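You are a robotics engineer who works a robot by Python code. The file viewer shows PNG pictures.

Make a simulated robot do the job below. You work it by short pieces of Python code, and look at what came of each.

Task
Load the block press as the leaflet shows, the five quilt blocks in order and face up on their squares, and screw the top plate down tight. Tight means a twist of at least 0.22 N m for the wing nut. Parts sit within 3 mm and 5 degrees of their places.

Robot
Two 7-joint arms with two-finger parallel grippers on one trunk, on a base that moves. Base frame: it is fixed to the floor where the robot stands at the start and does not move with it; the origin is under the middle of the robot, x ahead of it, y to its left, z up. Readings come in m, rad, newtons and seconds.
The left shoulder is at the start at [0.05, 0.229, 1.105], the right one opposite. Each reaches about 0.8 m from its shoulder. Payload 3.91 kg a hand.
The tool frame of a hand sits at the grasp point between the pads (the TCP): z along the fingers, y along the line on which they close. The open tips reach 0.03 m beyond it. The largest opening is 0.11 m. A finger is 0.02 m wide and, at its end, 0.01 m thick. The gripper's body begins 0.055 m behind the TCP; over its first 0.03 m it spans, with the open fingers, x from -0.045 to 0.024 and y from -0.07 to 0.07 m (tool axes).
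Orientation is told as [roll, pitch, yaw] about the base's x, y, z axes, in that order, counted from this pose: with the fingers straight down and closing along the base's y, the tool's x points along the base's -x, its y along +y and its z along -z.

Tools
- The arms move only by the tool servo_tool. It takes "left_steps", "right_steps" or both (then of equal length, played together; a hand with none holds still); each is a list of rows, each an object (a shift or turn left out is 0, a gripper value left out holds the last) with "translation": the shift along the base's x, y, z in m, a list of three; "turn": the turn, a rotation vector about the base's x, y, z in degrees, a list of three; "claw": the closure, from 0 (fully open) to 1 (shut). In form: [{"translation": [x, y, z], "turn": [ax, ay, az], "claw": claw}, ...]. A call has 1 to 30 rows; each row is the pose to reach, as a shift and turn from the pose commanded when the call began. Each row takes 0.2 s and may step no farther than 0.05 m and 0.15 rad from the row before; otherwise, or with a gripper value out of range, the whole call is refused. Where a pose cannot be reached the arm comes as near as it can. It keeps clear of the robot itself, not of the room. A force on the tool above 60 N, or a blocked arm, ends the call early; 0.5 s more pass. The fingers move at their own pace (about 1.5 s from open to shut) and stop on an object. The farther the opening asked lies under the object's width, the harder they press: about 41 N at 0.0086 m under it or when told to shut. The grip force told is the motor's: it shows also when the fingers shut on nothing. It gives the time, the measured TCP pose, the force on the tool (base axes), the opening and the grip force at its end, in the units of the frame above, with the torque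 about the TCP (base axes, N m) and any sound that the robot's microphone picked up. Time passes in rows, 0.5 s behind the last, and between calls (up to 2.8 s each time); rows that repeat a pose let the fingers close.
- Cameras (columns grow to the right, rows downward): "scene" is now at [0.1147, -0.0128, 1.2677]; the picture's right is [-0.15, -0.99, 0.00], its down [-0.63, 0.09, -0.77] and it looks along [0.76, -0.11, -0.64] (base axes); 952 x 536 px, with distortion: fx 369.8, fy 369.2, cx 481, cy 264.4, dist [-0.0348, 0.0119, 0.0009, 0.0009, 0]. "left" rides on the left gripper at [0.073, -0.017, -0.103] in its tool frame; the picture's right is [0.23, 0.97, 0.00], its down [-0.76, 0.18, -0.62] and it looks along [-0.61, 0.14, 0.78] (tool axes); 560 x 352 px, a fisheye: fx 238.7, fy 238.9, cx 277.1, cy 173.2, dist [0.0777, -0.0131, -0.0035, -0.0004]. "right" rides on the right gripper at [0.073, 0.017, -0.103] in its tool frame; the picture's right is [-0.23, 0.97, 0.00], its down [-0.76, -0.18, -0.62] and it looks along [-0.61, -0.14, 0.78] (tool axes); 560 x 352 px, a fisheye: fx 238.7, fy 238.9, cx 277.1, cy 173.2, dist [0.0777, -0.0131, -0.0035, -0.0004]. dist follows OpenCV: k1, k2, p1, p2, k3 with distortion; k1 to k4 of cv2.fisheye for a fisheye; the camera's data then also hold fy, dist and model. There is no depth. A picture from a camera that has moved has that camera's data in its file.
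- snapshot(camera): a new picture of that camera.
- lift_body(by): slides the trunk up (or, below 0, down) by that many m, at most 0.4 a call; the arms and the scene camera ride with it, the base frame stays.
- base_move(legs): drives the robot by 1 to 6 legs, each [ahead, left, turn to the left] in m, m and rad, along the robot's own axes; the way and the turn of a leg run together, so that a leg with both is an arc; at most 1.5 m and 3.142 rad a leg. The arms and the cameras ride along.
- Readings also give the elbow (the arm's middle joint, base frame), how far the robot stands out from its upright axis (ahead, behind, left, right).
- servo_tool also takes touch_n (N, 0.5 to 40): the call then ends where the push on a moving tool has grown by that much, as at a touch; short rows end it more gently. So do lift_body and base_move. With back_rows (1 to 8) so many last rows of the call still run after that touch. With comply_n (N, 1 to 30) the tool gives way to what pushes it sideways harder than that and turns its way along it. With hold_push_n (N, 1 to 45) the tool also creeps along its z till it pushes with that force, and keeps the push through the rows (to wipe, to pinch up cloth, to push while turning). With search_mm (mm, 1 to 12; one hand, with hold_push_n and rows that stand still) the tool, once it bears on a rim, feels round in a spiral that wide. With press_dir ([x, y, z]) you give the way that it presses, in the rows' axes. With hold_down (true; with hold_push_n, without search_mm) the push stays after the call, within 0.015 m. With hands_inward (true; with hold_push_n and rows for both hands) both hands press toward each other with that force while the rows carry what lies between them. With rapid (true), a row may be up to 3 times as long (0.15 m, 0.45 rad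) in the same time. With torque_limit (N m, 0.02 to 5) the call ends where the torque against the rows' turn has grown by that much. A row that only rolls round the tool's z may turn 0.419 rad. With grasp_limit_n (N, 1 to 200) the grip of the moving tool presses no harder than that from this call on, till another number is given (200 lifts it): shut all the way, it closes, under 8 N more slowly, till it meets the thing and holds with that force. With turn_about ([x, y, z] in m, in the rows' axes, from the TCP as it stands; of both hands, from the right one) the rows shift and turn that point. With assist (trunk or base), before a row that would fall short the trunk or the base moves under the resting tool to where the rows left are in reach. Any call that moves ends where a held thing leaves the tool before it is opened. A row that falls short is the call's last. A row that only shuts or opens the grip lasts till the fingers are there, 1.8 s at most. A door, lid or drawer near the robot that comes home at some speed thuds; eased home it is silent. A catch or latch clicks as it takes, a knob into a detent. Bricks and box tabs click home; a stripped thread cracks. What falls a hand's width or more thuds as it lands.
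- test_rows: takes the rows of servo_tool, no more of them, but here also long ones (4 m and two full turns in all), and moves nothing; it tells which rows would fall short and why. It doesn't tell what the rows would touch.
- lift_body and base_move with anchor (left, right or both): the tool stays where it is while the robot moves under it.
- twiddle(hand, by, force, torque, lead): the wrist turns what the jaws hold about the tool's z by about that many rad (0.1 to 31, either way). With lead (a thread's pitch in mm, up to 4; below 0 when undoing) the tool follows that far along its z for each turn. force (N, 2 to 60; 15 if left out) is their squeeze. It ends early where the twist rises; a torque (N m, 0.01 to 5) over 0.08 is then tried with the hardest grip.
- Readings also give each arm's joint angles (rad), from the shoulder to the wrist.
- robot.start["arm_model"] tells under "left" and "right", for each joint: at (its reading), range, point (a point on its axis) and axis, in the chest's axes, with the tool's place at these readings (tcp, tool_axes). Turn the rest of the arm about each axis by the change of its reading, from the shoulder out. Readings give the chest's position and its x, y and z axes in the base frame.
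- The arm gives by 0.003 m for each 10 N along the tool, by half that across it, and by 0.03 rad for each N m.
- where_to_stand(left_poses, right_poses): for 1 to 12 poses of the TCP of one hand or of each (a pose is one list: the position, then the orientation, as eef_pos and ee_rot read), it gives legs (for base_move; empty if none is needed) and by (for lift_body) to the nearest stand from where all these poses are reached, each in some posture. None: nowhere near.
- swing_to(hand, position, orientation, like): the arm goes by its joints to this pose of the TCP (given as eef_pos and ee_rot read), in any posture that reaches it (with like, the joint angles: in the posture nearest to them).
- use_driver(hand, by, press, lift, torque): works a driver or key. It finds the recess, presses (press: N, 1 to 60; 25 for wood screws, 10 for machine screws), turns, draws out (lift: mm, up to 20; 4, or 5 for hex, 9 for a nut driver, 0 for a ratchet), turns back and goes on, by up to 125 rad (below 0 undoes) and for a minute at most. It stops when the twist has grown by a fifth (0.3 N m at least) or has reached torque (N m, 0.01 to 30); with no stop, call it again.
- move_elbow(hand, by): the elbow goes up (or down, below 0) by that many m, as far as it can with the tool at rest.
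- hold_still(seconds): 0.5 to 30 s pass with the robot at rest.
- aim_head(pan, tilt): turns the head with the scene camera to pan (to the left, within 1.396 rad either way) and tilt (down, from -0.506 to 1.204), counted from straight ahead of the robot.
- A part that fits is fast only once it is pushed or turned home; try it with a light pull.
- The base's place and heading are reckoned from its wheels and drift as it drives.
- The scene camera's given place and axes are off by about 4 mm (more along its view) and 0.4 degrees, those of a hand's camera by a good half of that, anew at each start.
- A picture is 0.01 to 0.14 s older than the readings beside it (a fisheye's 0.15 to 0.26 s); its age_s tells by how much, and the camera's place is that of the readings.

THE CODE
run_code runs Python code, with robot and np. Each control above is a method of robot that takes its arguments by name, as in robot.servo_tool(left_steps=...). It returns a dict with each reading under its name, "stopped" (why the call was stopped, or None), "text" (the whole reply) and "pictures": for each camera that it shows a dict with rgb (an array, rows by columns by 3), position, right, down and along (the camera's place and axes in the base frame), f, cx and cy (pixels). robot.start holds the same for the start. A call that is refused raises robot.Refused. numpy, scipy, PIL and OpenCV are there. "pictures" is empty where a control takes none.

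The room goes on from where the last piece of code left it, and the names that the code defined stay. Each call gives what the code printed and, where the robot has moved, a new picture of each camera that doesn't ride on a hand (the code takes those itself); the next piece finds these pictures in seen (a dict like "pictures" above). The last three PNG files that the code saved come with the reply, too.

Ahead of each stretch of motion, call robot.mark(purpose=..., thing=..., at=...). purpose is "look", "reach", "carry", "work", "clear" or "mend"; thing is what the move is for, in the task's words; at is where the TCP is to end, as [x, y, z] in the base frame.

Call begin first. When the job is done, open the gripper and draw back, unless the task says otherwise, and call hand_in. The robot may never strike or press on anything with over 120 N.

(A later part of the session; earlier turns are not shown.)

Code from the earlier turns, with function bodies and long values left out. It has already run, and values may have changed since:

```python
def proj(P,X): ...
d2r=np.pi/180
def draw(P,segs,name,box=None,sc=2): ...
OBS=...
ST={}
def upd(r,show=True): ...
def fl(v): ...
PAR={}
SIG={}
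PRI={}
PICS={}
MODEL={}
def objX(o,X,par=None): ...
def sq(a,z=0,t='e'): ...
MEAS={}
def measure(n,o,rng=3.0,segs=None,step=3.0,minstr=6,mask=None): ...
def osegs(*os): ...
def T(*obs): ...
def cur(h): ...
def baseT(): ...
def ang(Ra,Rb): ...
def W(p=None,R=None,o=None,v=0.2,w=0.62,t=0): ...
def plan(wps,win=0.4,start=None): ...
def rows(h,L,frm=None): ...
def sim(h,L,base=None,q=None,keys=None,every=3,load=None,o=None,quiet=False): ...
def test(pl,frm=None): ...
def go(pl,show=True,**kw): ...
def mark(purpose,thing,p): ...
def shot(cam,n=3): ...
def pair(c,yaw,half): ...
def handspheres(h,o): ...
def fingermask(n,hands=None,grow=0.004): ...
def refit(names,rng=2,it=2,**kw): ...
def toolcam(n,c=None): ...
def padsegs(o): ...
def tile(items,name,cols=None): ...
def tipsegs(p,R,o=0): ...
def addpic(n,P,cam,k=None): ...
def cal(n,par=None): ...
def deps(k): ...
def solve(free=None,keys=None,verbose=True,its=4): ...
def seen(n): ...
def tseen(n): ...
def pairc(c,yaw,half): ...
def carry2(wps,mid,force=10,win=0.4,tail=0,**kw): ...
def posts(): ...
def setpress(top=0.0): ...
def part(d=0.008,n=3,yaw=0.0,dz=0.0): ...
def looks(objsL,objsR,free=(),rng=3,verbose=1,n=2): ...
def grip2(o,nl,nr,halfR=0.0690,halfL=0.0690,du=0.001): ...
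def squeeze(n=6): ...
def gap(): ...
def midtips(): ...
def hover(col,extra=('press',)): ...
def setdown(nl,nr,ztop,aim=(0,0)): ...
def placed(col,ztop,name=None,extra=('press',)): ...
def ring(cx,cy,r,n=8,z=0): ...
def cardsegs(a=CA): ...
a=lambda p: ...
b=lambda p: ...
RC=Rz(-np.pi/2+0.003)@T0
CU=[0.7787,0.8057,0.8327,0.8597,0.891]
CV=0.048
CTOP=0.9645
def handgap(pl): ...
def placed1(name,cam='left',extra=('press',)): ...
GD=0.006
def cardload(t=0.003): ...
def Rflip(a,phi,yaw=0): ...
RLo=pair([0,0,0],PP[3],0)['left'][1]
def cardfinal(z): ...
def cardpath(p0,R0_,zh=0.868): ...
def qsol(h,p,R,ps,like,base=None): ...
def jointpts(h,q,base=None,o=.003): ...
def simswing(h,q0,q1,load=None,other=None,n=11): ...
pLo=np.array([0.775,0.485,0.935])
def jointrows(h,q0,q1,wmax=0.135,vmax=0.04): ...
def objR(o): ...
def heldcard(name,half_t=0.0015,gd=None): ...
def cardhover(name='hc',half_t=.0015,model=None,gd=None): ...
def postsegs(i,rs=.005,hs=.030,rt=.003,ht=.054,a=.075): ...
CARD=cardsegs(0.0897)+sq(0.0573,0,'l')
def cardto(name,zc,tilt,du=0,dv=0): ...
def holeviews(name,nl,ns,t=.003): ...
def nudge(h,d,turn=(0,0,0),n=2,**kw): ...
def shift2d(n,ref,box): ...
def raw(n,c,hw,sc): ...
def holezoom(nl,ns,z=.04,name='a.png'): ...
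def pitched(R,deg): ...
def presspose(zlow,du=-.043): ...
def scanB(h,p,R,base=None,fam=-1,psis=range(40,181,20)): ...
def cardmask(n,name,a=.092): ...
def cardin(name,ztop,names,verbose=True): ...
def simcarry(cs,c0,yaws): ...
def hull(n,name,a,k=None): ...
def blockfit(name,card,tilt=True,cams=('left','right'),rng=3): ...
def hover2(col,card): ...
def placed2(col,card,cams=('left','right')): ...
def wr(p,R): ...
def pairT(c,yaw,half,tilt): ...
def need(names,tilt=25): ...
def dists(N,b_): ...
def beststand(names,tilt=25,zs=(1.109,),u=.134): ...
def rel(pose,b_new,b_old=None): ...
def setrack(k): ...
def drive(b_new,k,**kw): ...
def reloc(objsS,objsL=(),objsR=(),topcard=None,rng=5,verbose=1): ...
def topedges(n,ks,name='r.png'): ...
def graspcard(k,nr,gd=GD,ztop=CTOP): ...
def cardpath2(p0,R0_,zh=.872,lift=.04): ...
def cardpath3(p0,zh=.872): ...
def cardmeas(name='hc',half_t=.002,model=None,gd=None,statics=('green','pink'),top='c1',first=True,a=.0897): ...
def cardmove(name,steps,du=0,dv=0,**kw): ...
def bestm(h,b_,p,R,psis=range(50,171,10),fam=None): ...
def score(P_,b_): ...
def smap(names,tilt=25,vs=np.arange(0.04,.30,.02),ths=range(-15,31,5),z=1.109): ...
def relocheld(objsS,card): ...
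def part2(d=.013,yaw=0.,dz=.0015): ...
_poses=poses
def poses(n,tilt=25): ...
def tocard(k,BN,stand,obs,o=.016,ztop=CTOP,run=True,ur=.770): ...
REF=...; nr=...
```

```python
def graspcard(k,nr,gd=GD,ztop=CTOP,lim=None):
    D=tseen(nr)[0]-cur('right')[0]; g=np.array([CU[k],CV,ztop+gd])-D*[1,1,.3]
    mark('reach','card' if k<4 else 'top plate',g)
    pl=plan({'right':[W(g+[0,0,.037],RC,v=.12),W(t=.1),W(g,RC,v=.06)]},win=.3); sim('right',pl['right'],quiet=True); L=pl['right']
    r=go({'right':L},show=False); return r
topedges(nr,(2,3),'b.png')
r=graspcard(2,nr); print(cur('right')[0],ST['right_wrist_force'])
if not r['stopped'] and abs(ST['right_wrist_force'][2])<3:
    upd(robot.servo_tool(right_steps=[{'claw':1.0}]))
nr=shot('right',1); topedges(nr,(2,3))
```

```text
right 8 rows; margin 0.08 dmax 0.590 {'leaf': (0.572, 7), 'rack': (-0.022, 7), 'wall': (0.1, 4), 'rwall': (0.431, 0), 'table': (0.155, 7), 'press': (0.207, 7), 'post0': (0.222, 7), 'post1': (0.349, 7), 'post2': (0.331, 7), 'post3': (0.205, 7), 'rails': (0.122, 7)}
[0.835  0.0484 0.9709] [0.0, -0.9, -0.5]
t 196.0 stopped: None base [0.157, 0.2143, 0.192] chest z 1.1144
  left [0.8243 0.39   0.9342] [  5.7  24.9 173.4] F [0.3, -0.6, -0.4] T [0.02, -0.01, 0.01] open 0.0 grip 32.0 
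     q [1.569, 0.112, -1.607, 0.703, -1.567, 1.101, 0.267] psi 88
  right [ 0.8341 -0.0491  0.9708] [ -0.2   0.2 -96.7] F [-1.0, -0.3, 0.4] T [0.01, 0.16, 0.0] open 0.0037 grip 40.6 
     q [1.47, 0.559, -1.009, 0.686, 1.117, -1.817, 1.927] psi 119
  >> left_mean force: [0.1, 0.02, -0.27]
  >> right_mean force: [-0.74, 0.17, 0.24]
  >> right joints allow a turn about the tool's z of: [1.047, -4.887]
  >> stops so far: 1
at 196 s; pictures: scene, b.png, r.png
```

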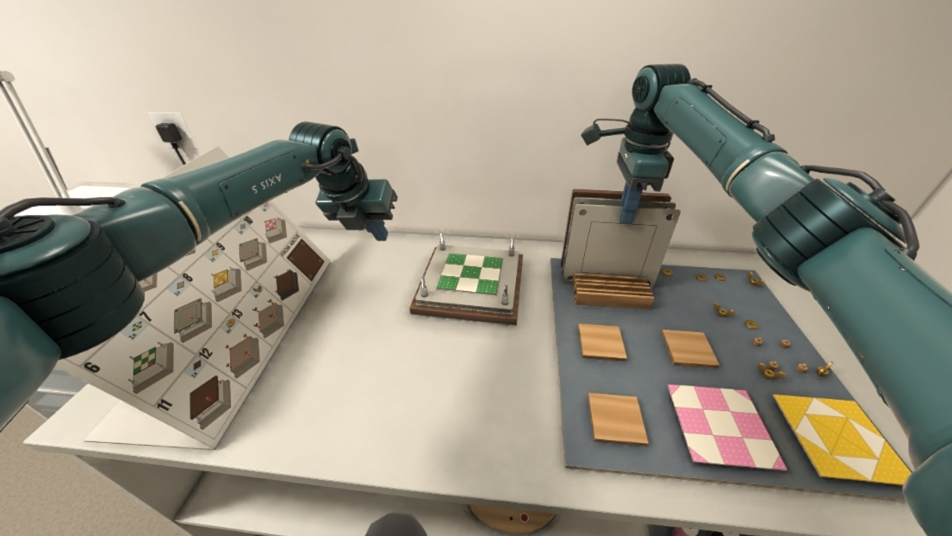

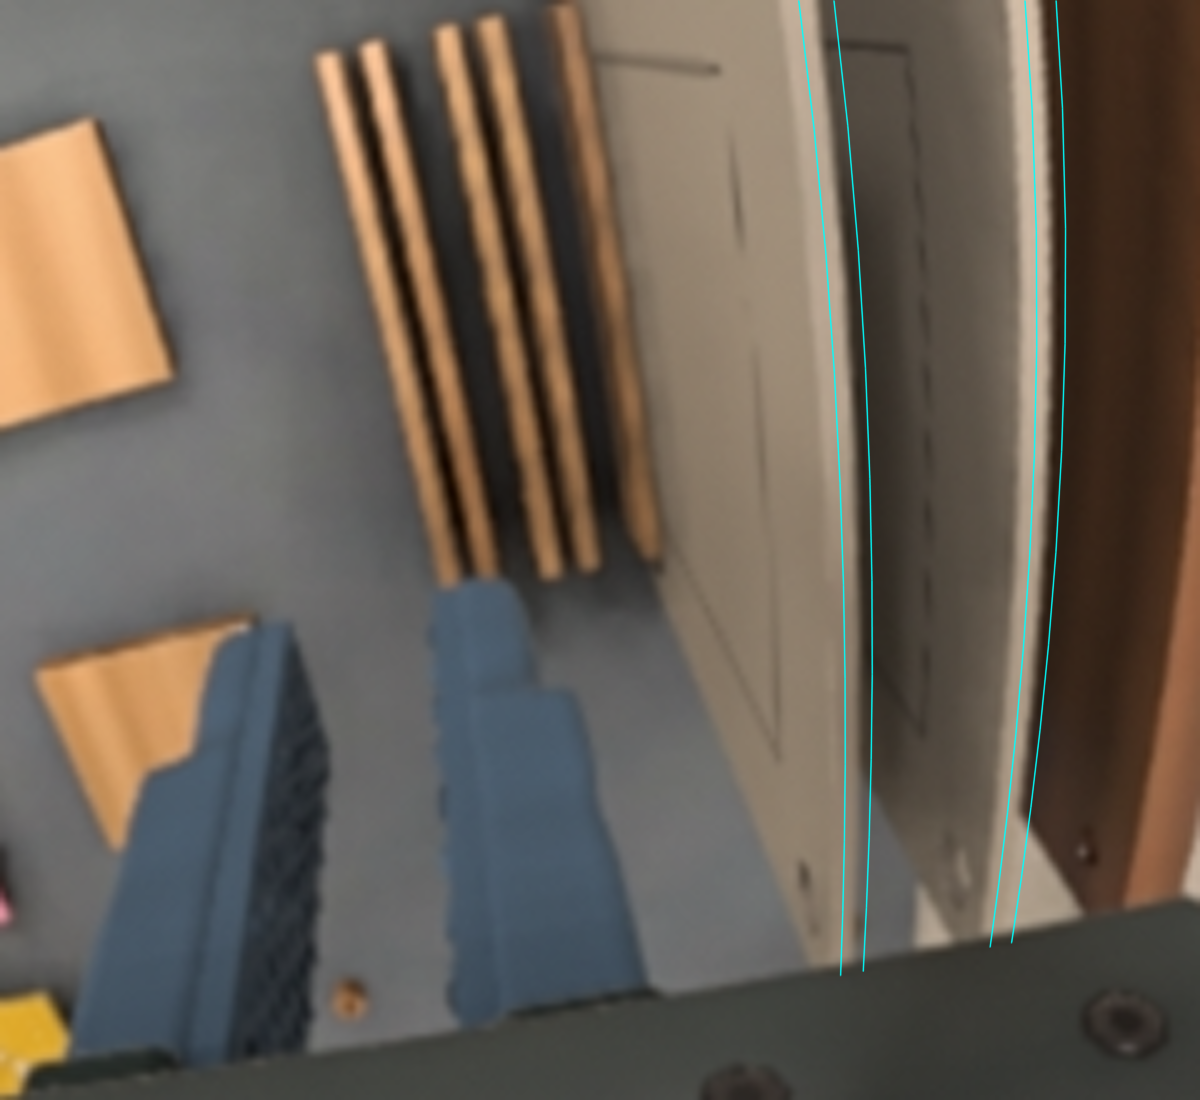

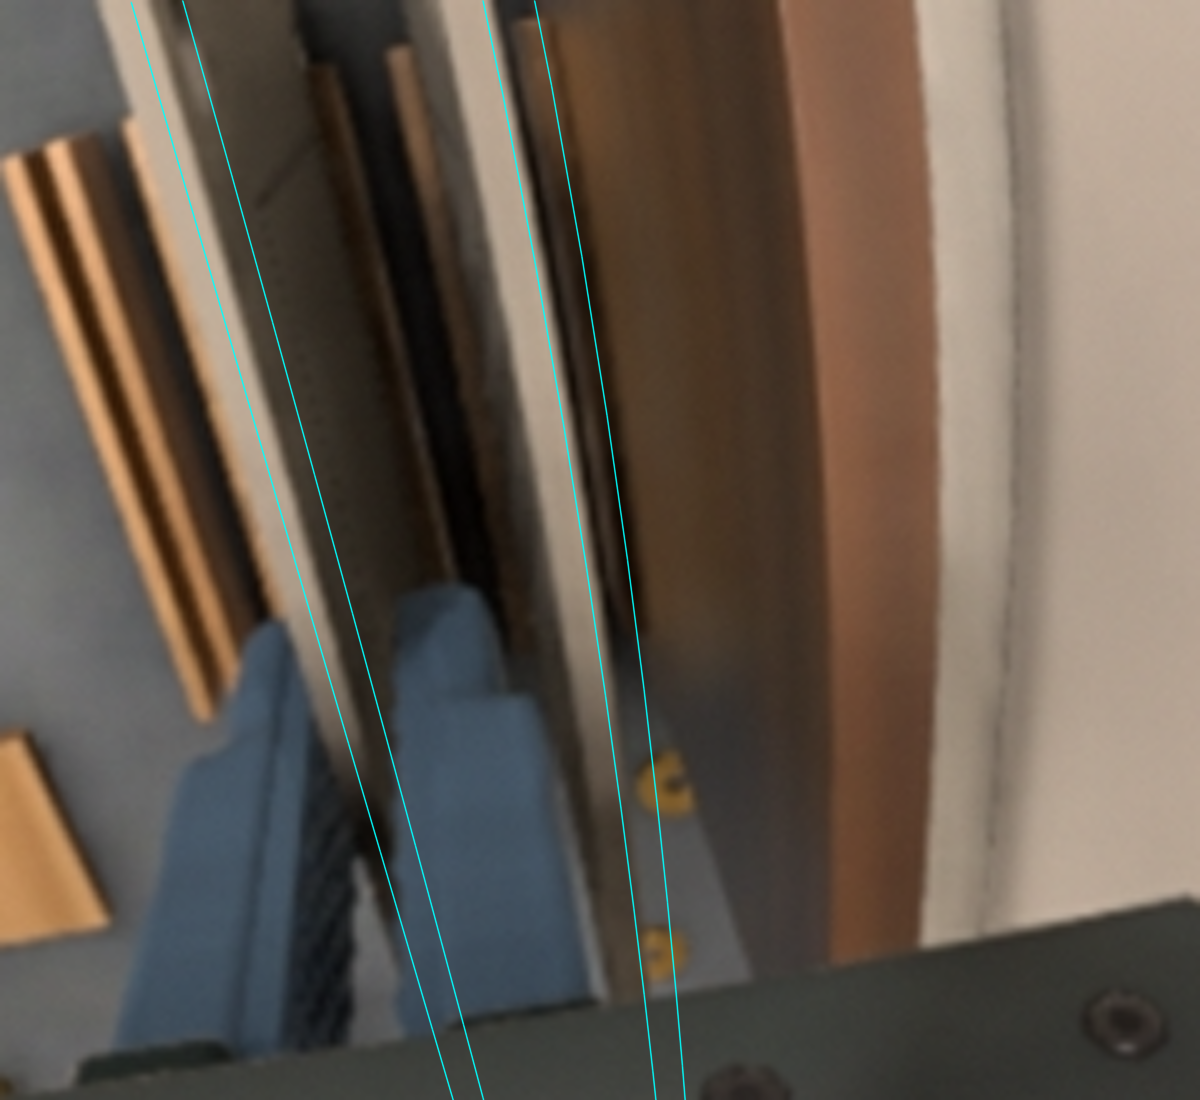

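```python
def carrycard(k,corr=(0,0,0),t=.004,zh=.872,lift=.040,thing='card'):
    p0,R0_=cur('right'); p1=p0+np.array(corr)+[0,0,lift]
    if k<4: setrack(k+1)
    mark('carry',thing,cardfinal(zh)[0])
    r=go(plan({'right':[W(p0+np.array(corr)+[0,0,.008],v=.05),W(p1,v=.08)]},win=.3),show=False); print('lifted',cur('right')[0],ST['right_wrist_force'],ST['right_wrist_torque'])
    pc=plan({'right':cardpath3(cur('right')[0],zh)}); sim('right',pc['right'],load=cardload(t),o=t,quiet=True)
    tx=robot.test_rows(right_steps=rows('right',pc['right'][:30]))['text']; print(tx)
    if not r['stopped'] and 'every row' in tx and cur('right')[0][2]>p0[2]+lift-.006: return go(pc)
# the left hand as an obstacle
def setleft():
    p,R=cur('left'); OBS['lhand']=(p+R@[0,0,-.09],R,np.array([.045,.07,.04])); OBS['lfing']=(p+R@[0,0,-.012],R,np.array([.011,.016,.043]))
setleft()
r=carrycard(2,(-.0025,0,0))
if r and not r['stopped']: nl,ns=cardmeas(statics=('pink',),top='c2')
```

```text
lifted [0.8322 0.0496 1.0105] [-0.3, 0.8, -0.7] [-0.01, 0.0, 0.0]
right 30 rows; margin 0.09 dmax 0.578 {'leaf': (0.234, 29), 'rack': (0.027, 0), 'wall': (0.082, 28), 'rwall': (0.393, 6), 'table': (0.03, 28), 'press': (0.033, 13), 'post0': (0.02, 29), 'post1': (0.02, 29), 'post2': (0.02, 29), 'post3': (0.02, 29), 'rails': (0.01, 0), 'lhand': (0.025, 23), 'lfing': (0.054, 26)}
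every row is in reach
t 203.6 stopped: None base [0.157, 0.2143, 0.192] chest z 1.1085
  left [0.8244 0.39   0.9346] [  5.6  24.9 173.4] F [-0.6, -0.4, 0.2] T [0.01, 0.0, 0.03] open 0.0 grip 31.8 
     q [1.578, 0.112, -1.602, 0.703, -1.566, 1.112, 0.267] psi 88
  right [0.7526 0.2402 0.8737] [-89.9  -0.3  81.2] F [-0.3, 0.2, -0.7] T [0.01, 0.08, -0.01] open 0.0038 grip 41.4 
     q [1.578, -0.005, -2.419, 1.47, 0.269, -1.696, 0.855] psi 49
  >> right joints allow a turn about the tool's z of: [3.142, -3.84]
  >> stops so far: 1
hc [ 0.8111  0.3232  0.8729 -0.035   1.0001  0.0017  0.0056] +- [0.0002 0.0003 0.0003 0.0021]
e_L120 [-0.0001  0.0002  0.001   0.0008 -0.0005 -0.0009] +- [0.0002 0.0002 0.0002 0.0004]
e_S121 [ 0.      0.0001 -0.0002  0.0007  0.      0.0003] +- [0.0003 0.0003 0.0003 0.0006]
{'L120/rim': (7, 0.61)}
holes - post tops (mm)
 [[-2.9 -0.3 15.9]
 [-3.8 -0.1 16.8]
 [-3.5  0.8 16.5]
 [-2.6  0.6 15.7]]
centre in tool [-0.0003  0.0006  0.0914]
at 204 s; pictures: scene, l.png, a.png
```

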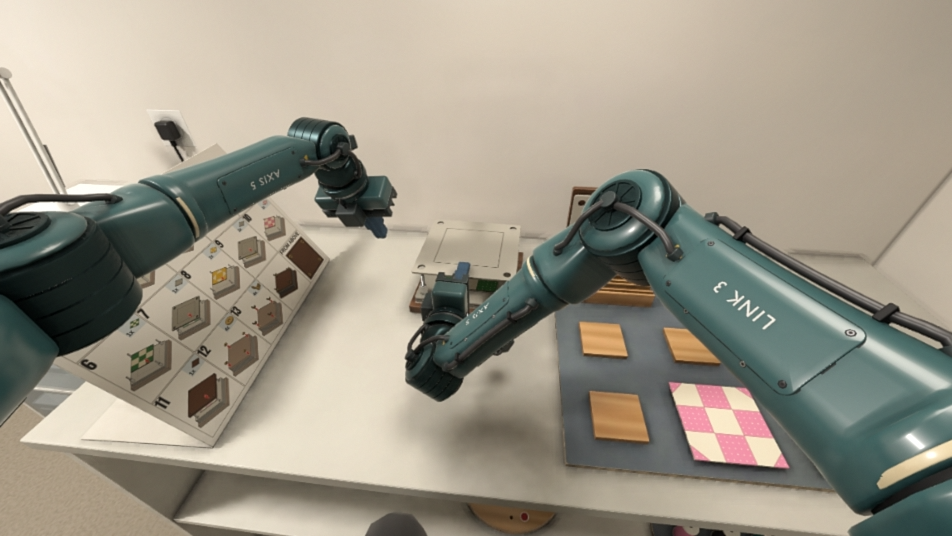

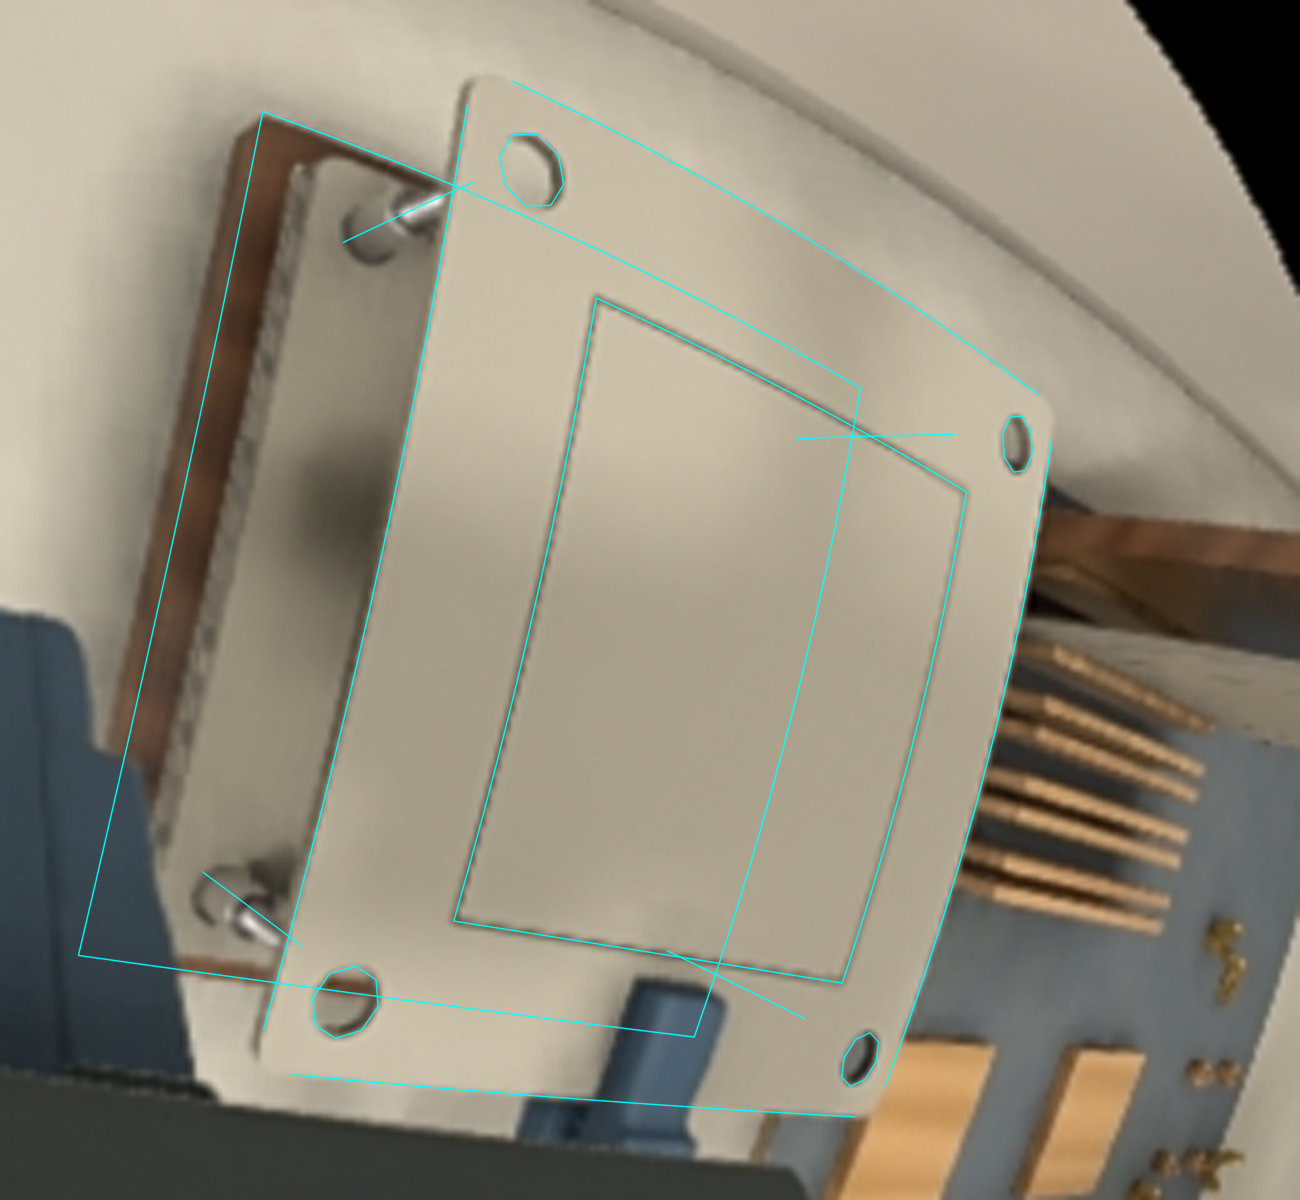

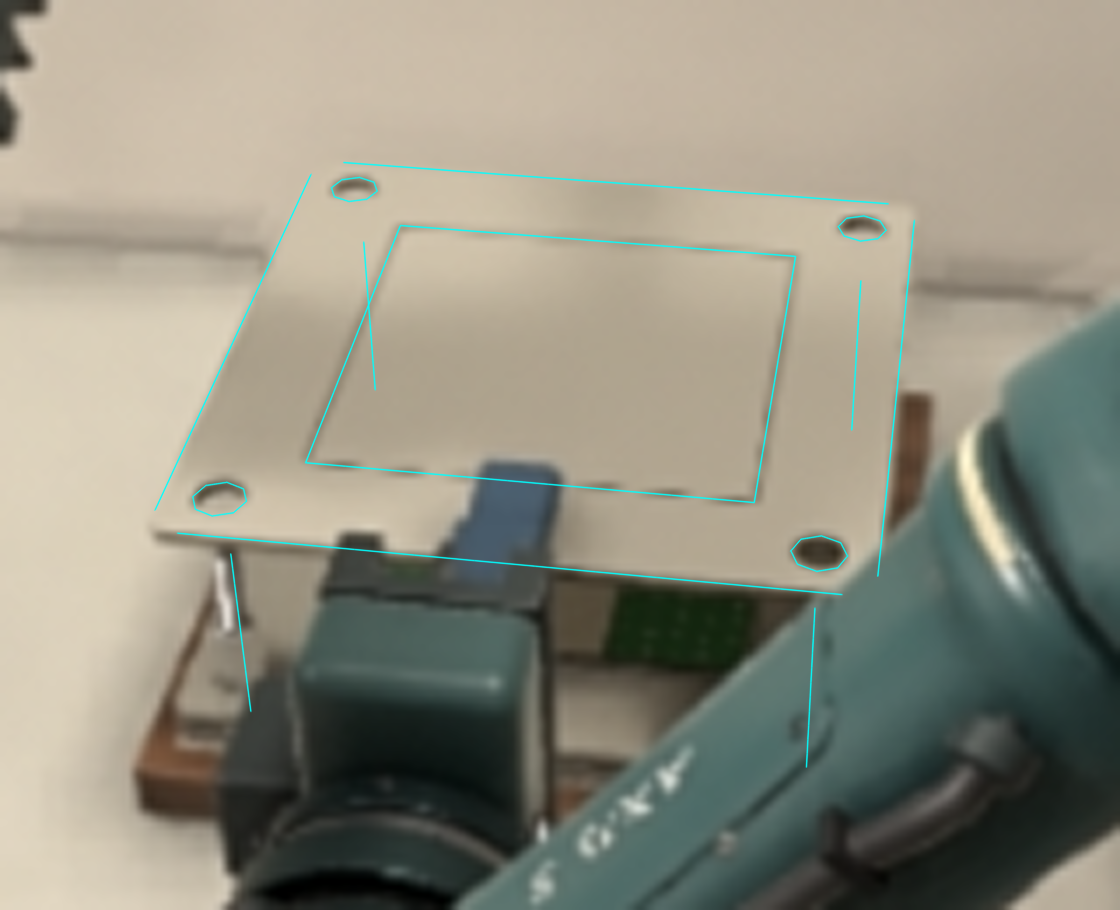

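```python
def subdiv(S_,m):
    out=[]
    for a_,b_,t in S_:
        a_=np.array(a_,float); b_=np.array(b_,float)
        out+=[(a_+(b_-a_)*i/m,a_+(b_-a_)*(i+1)/m,t) for i in range(m)]
    return out
RIMF=subdiv(sq(.099),8); CARDF=subdiv([s for s in CARD if s[2]=='e'],6)
def cardmeas(name='hc',half_t=.002,model=None,gd=None,top='c1',first=True,a=.0897,pics=None,box=(280,0,540,240),sc=5):
    if first: heldcard(name,half_t,gd)
    else: PRI[name][:]=PAR[name]
    if model: MODEL[name]=model
    nl,ns=pics or (shot('left',4),shot('scene',4))
    for n in (nl,ns):
        fingermask(n); e=PAR['e_'+REF[PICS[n]['cam']]]; PAR['e_'+n][:]=e; PRI['e_'+n][:]=e; SIG['e_'+n][:]=[.0008]*3+[.0015]*3 if n==nl else [.0004]*3+[.0008]*3
    for it in range(5):
        k=hull(nl,name,a+.004)
        measure(nl,'rim',3 if it==0 else 1.5,minstr=8,mask=hull(nl,top,.090,k),segs=RIMF,step=2)
        measure(nl,top,2.5 if it==0 else 1.5,minstr=6,mask=k,segs=CARDF,step=2)
        if it>0:
            for n in (nl,ns): measure(n,name,(4,4,2.5,1.5,1.5)[it],minstr=3,mask=PICS[n]['mask'])
        solve([name,'e_'+nl,'e_'+ns] if it else ['e_'+nl],verbose=it==4)
    print('rim pts',len(MEAS[(nl,'rim')]),len(MEAS[(nl,top)]))
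    for n in (nl,ns): del MEAS[(n,name)]
    hc=objX(name,[(sx*.075,sy*.075,-2*half_t) for sx,sy in ((-1,-1),(-1,1),(1,1),(1,-1))]); print('holes - post tops (mm)\n',((hc-posts()-[0,0,.055])*1000).round(1))
    p,R=cur('right'); print('centre in tool',(R.T@(PAR[name][:3]-p)).round(4))
    ps=[(p,p+[0,0,.055]) for p in posts()]
    draw(cal(nl),osegs(name,'rim')+ps,'l.png',box,sc); c=proj(cal(ns),PAR[name][:3])[0].astype(int)
    draw(cal(ns),osegs(name)+ps,'a.png',(c[0]-80,c[1]-50,c[0]+80,c[1]+80),7)
    REF['left']=nl
    return nl,ns
nl,ns=cardmeas(top='c2',pics=(nl,ns))
```

```text
hc [ 0.8117  0.3238  0.8732 -0.0344  1.0002  0.001   0.0052] +- [0.0003 0.0003 0.0004 0.0022]
e_L120 [ 0.0004  0.0008  0.0015  0.0011 -0.0004 -0.0006] +- [0.0004 0.0002 0.0005 0.0009]
e_S121 [ 0.0001  0.0003 -0.0001  0.001  -0.0004  0.0007] +- [0.0004 0.0003 0.0004 0.0007]
{}
rim pts 47 49
holes - post tops (mm)
 [[-2.3  0.2 16.1]
 [-3.3  0.5 16.9]
 [-3.   1.5 16.8]
 [-2.   1.2 16. ]]
centre in tool [-0.0009  0.0004  0.092 ]
at 204 s; pictures: l.png, a.png
```

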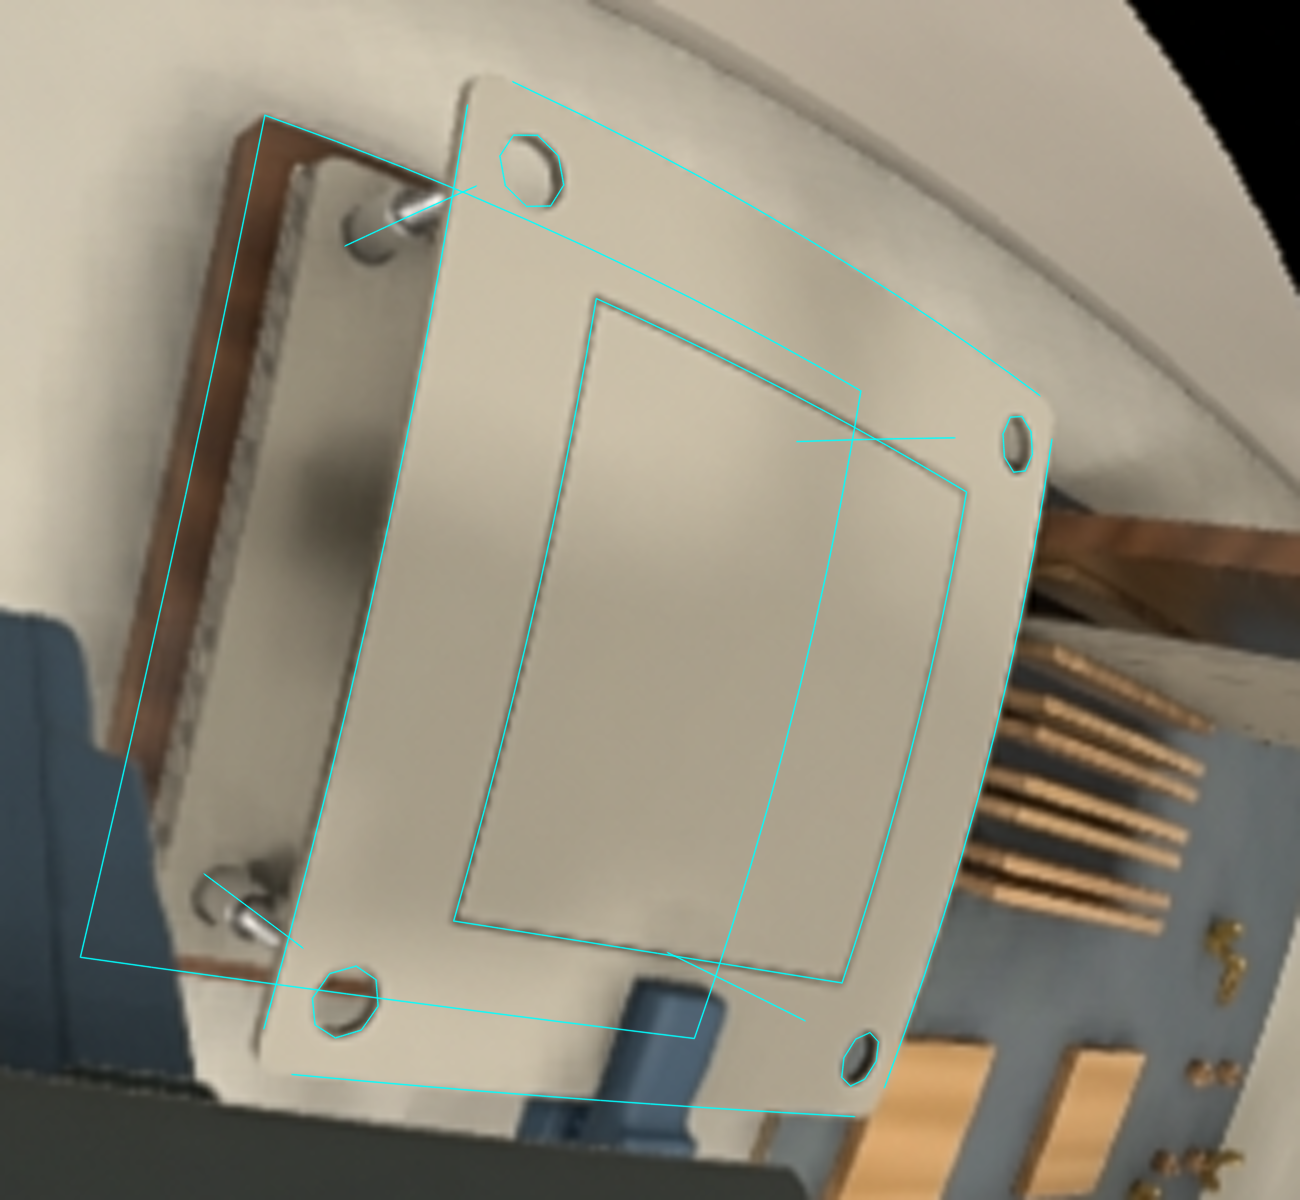

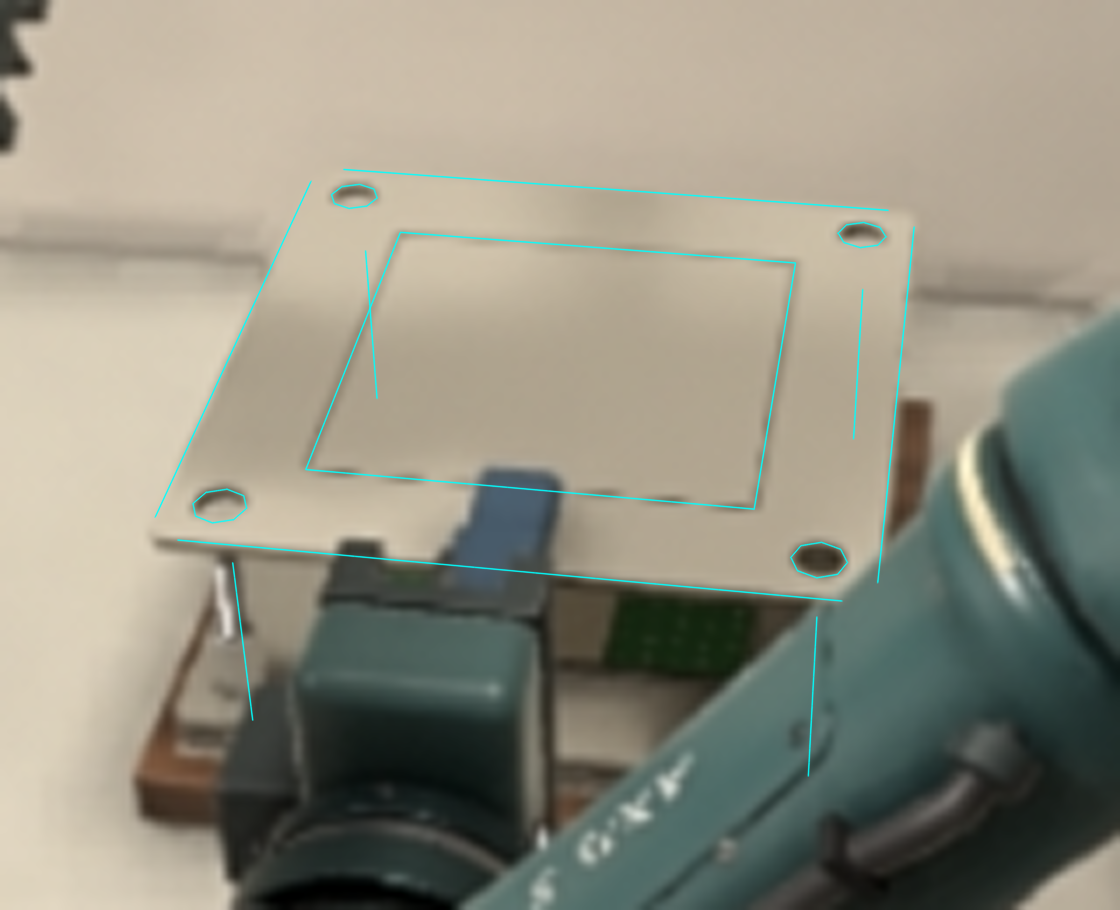

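```python
mark('carry','card',cardto('hc',.8425,1.5)[0])
r=cardmove('hc',[(.870,0),(.865,0),(.860,0),(.855,.3),(.850,.7),(.846,1.1),(.8425,1.5),(.8425,1.5),(.8425,1.5)],du=-.0007,dv=.0007,touch_n=3)
print(cur('right')[0])
nl,ns=cardmeas(top='c2',first=False); holezoom(nl,ns,.044,'b.png')
```

```text
t 205.5 stopped: None base [0.157, 0.2143, 0.192] chest z 1.1077
  left [0.8244 0.39   0.9342] [  5.7  24.9 173.4] F [-1.1, 0.2, 0.4] T [0.0, -0.05, 0.0] open 0.0 grip 31.4 
     q [1.58, 0.112, -1.602, 0.703, -1.566, 1.114, 0.267] psi 88
  right [0.7523 0.239  0.8438] [-88.8   0.3  81. ] F [-0.4, -0.7, -0.7] T [0.0, 0.05, 0.01] open 0.0038 grip 40.8 
     q [1.41, 0.079, -2.257, 1.398, 0.072, -1.689, 0.714] psi 63
  >> left_mean force: [-0.01, 0.12, 0.11]
  >> right_mean force: [0.37, 0.16, -0.37]
  >> right joints allow a turn about the tool's z of: [3.142, -3.84]
  >> stops so far: 1
[0.7196 0.3249 0.8438]
hc [ 0.8131  0.3231  0.8414 -0.0368  1.0004  0.0224 -0.0071] +- [0.0003 0.0003 0.0006 0.0025]
e_L122 [ 0.0003  0.0006  0.0013  0.0016 -0.0007 -0.0015] +- [0.0005 0.0004 0.0006 0.0013]
e_S123 [ 0.0002  0.0003 -0.      0.001  -0.0005  0.0006] +- [0.0004 0.0003 0.0004 0.0007]
{'L122/rim': (37, 0.41)}
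rim pts 37 31
holes - post tops (mm)
 [[ -1.   -0.3 -13.1]
 [ -1.7  -0.  -14.2]
 [ -1.4   0.6 -17.5]
 [ -0.8   0.3 -16.5]]
centre in tool [-0.002   0.0004  0.0936]
at 206 s; pictures: scene, l.png, a.png, b.png
```

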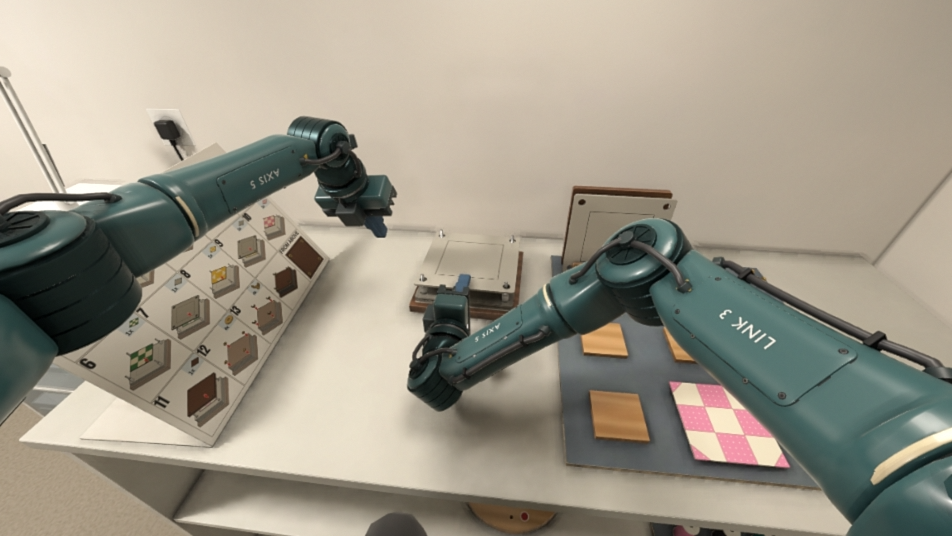

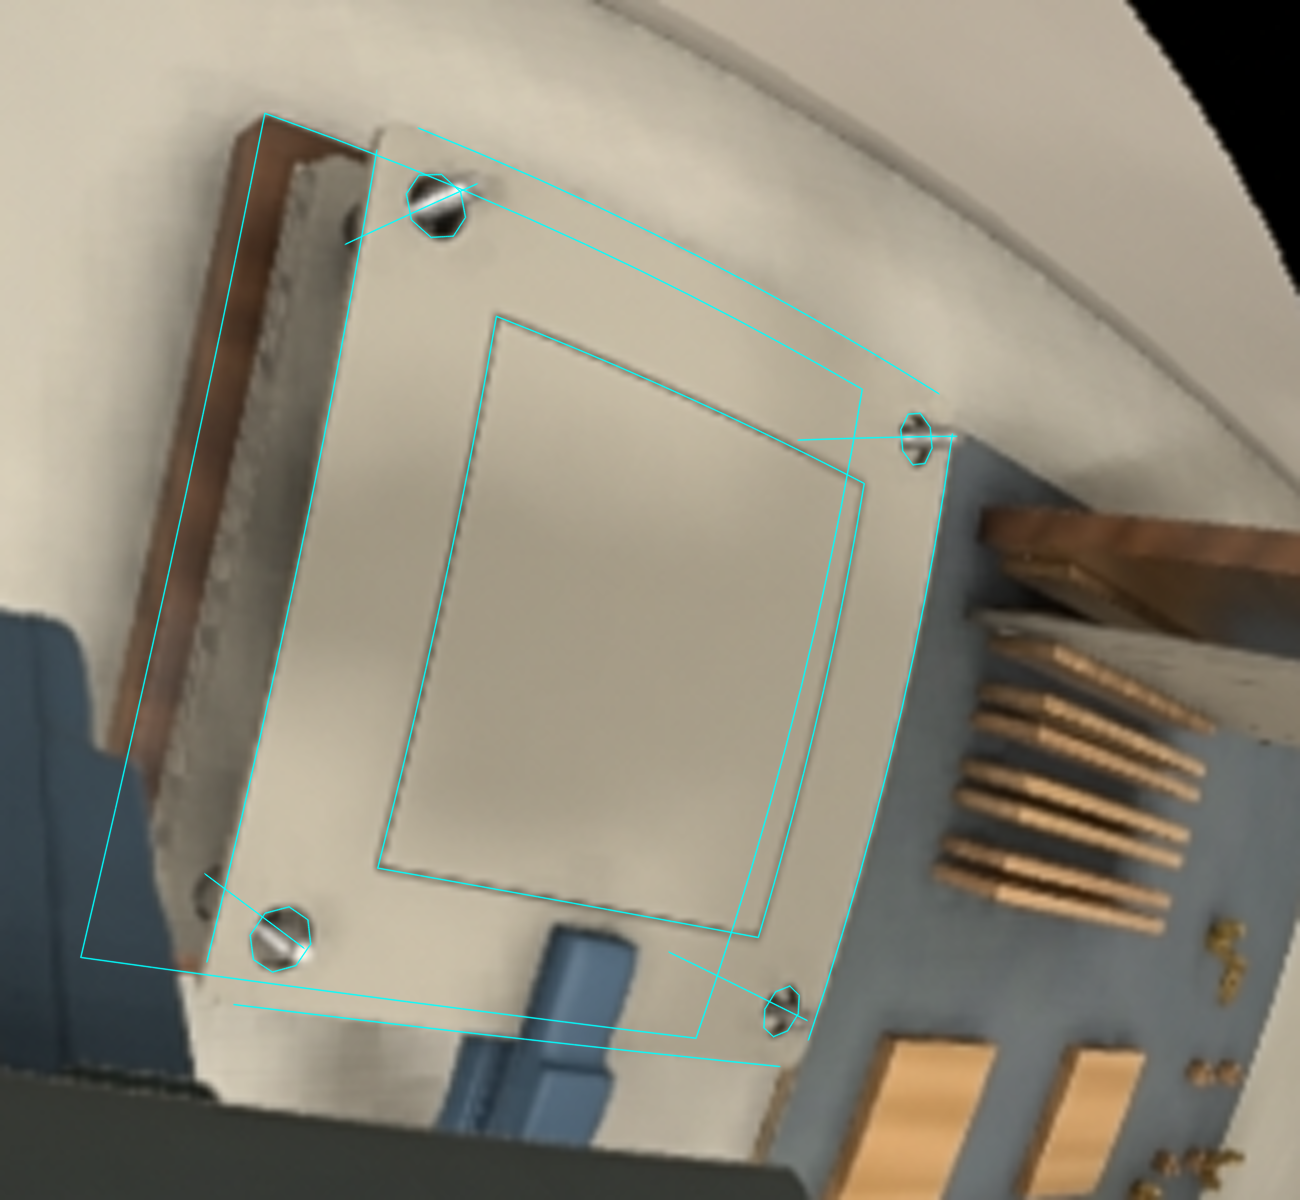

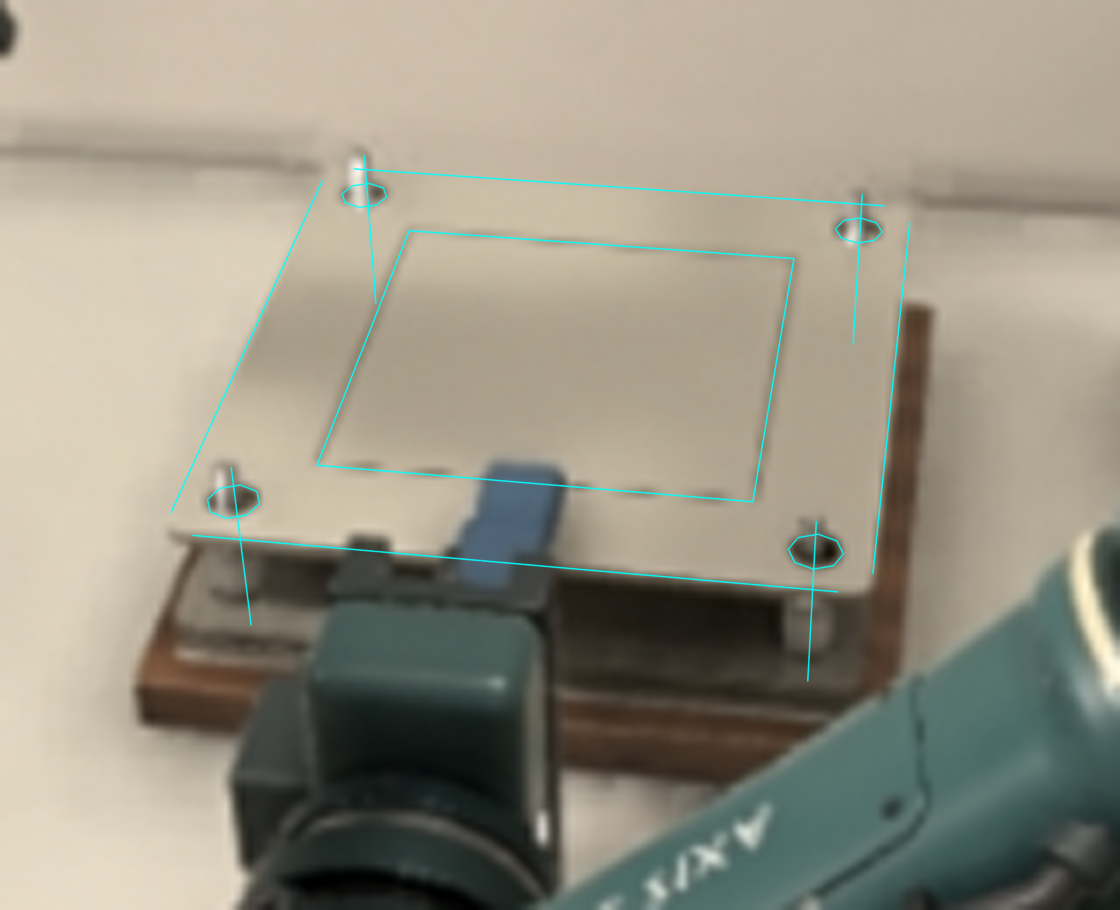

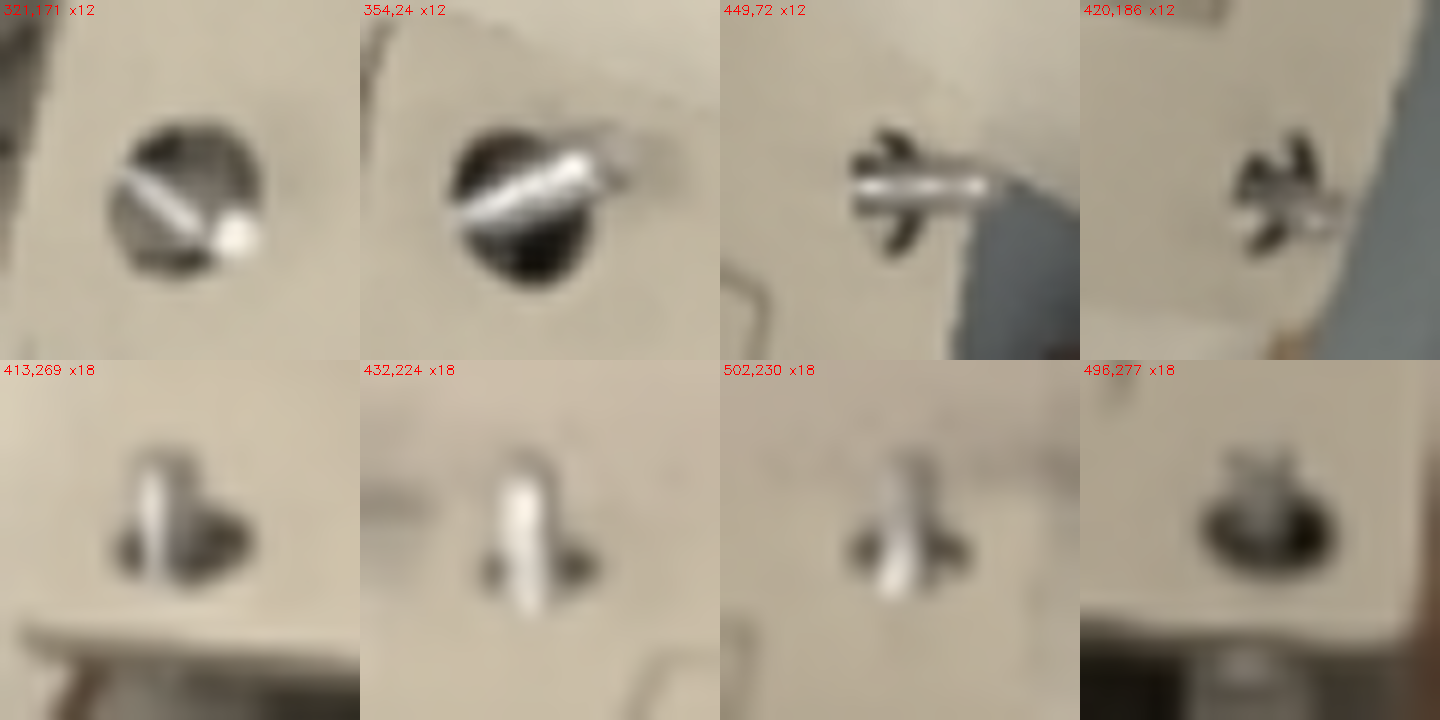

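```python
mark('carry','card',cardto('hc',.829,4.6)[0])
r=cardmove('hc',[(.840,2.0),(.8385,2.6),(.837,3),(.8355,3.3),(.834,3.6),(.8322,3.9),(.8305,4.3),(.8288,4.6)],du=-.0005,dv=.0004,touch_n=2.5)
print(cur('right')[0])
nl=shot('left',3); ns=shot('scene',3); holezoom(nl,ns,.03,'b.png'); draw(cal(nl),[],'l.png',(260,0,560,260),3)
```

```text
t 207.3 stopped: stopped in row 7 (right hand): the force on the tool changed by as much as was asked; the commanded pose now lies on the row's line, as far along as the tool got base [0.157, 0.2143, 0.192] chest z 1.1082
  left [0.8243 0.39   0.9342] [  5.7  24.9 173.4] F [0.0, -0.8, -0.5] T [-0.01, -0.01, 0.01] open 0.0 grip 31.5 
     q [1.58, 0.112, -1.602, 0.703, -1.566, 1.112, 0.267] psi 88
  right [0.7536 0.2411 0.8417] [-86.8   0.   80.4] F [-1.3, -0.2, 2.0] T [0.02, -0.23, -0.01] open 0.0038 grip 41.2 
     q [1.377, 0.105, -2.187, 1.396, 0.044, -1.677, 0.665] psi 67
  >> right joints allow a turn about the tool's z of: [3.142, -3.84]
  >> stops so far: 1
  >> stopped in row 7 (right hand): the force on the tool changed by as much as was asked; the commanded pose now lies on the row's line, as far along as the tool got
[0.7206 0.3271 0.8417]
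at 207 s; pictures: scene, b.png, l.png
```

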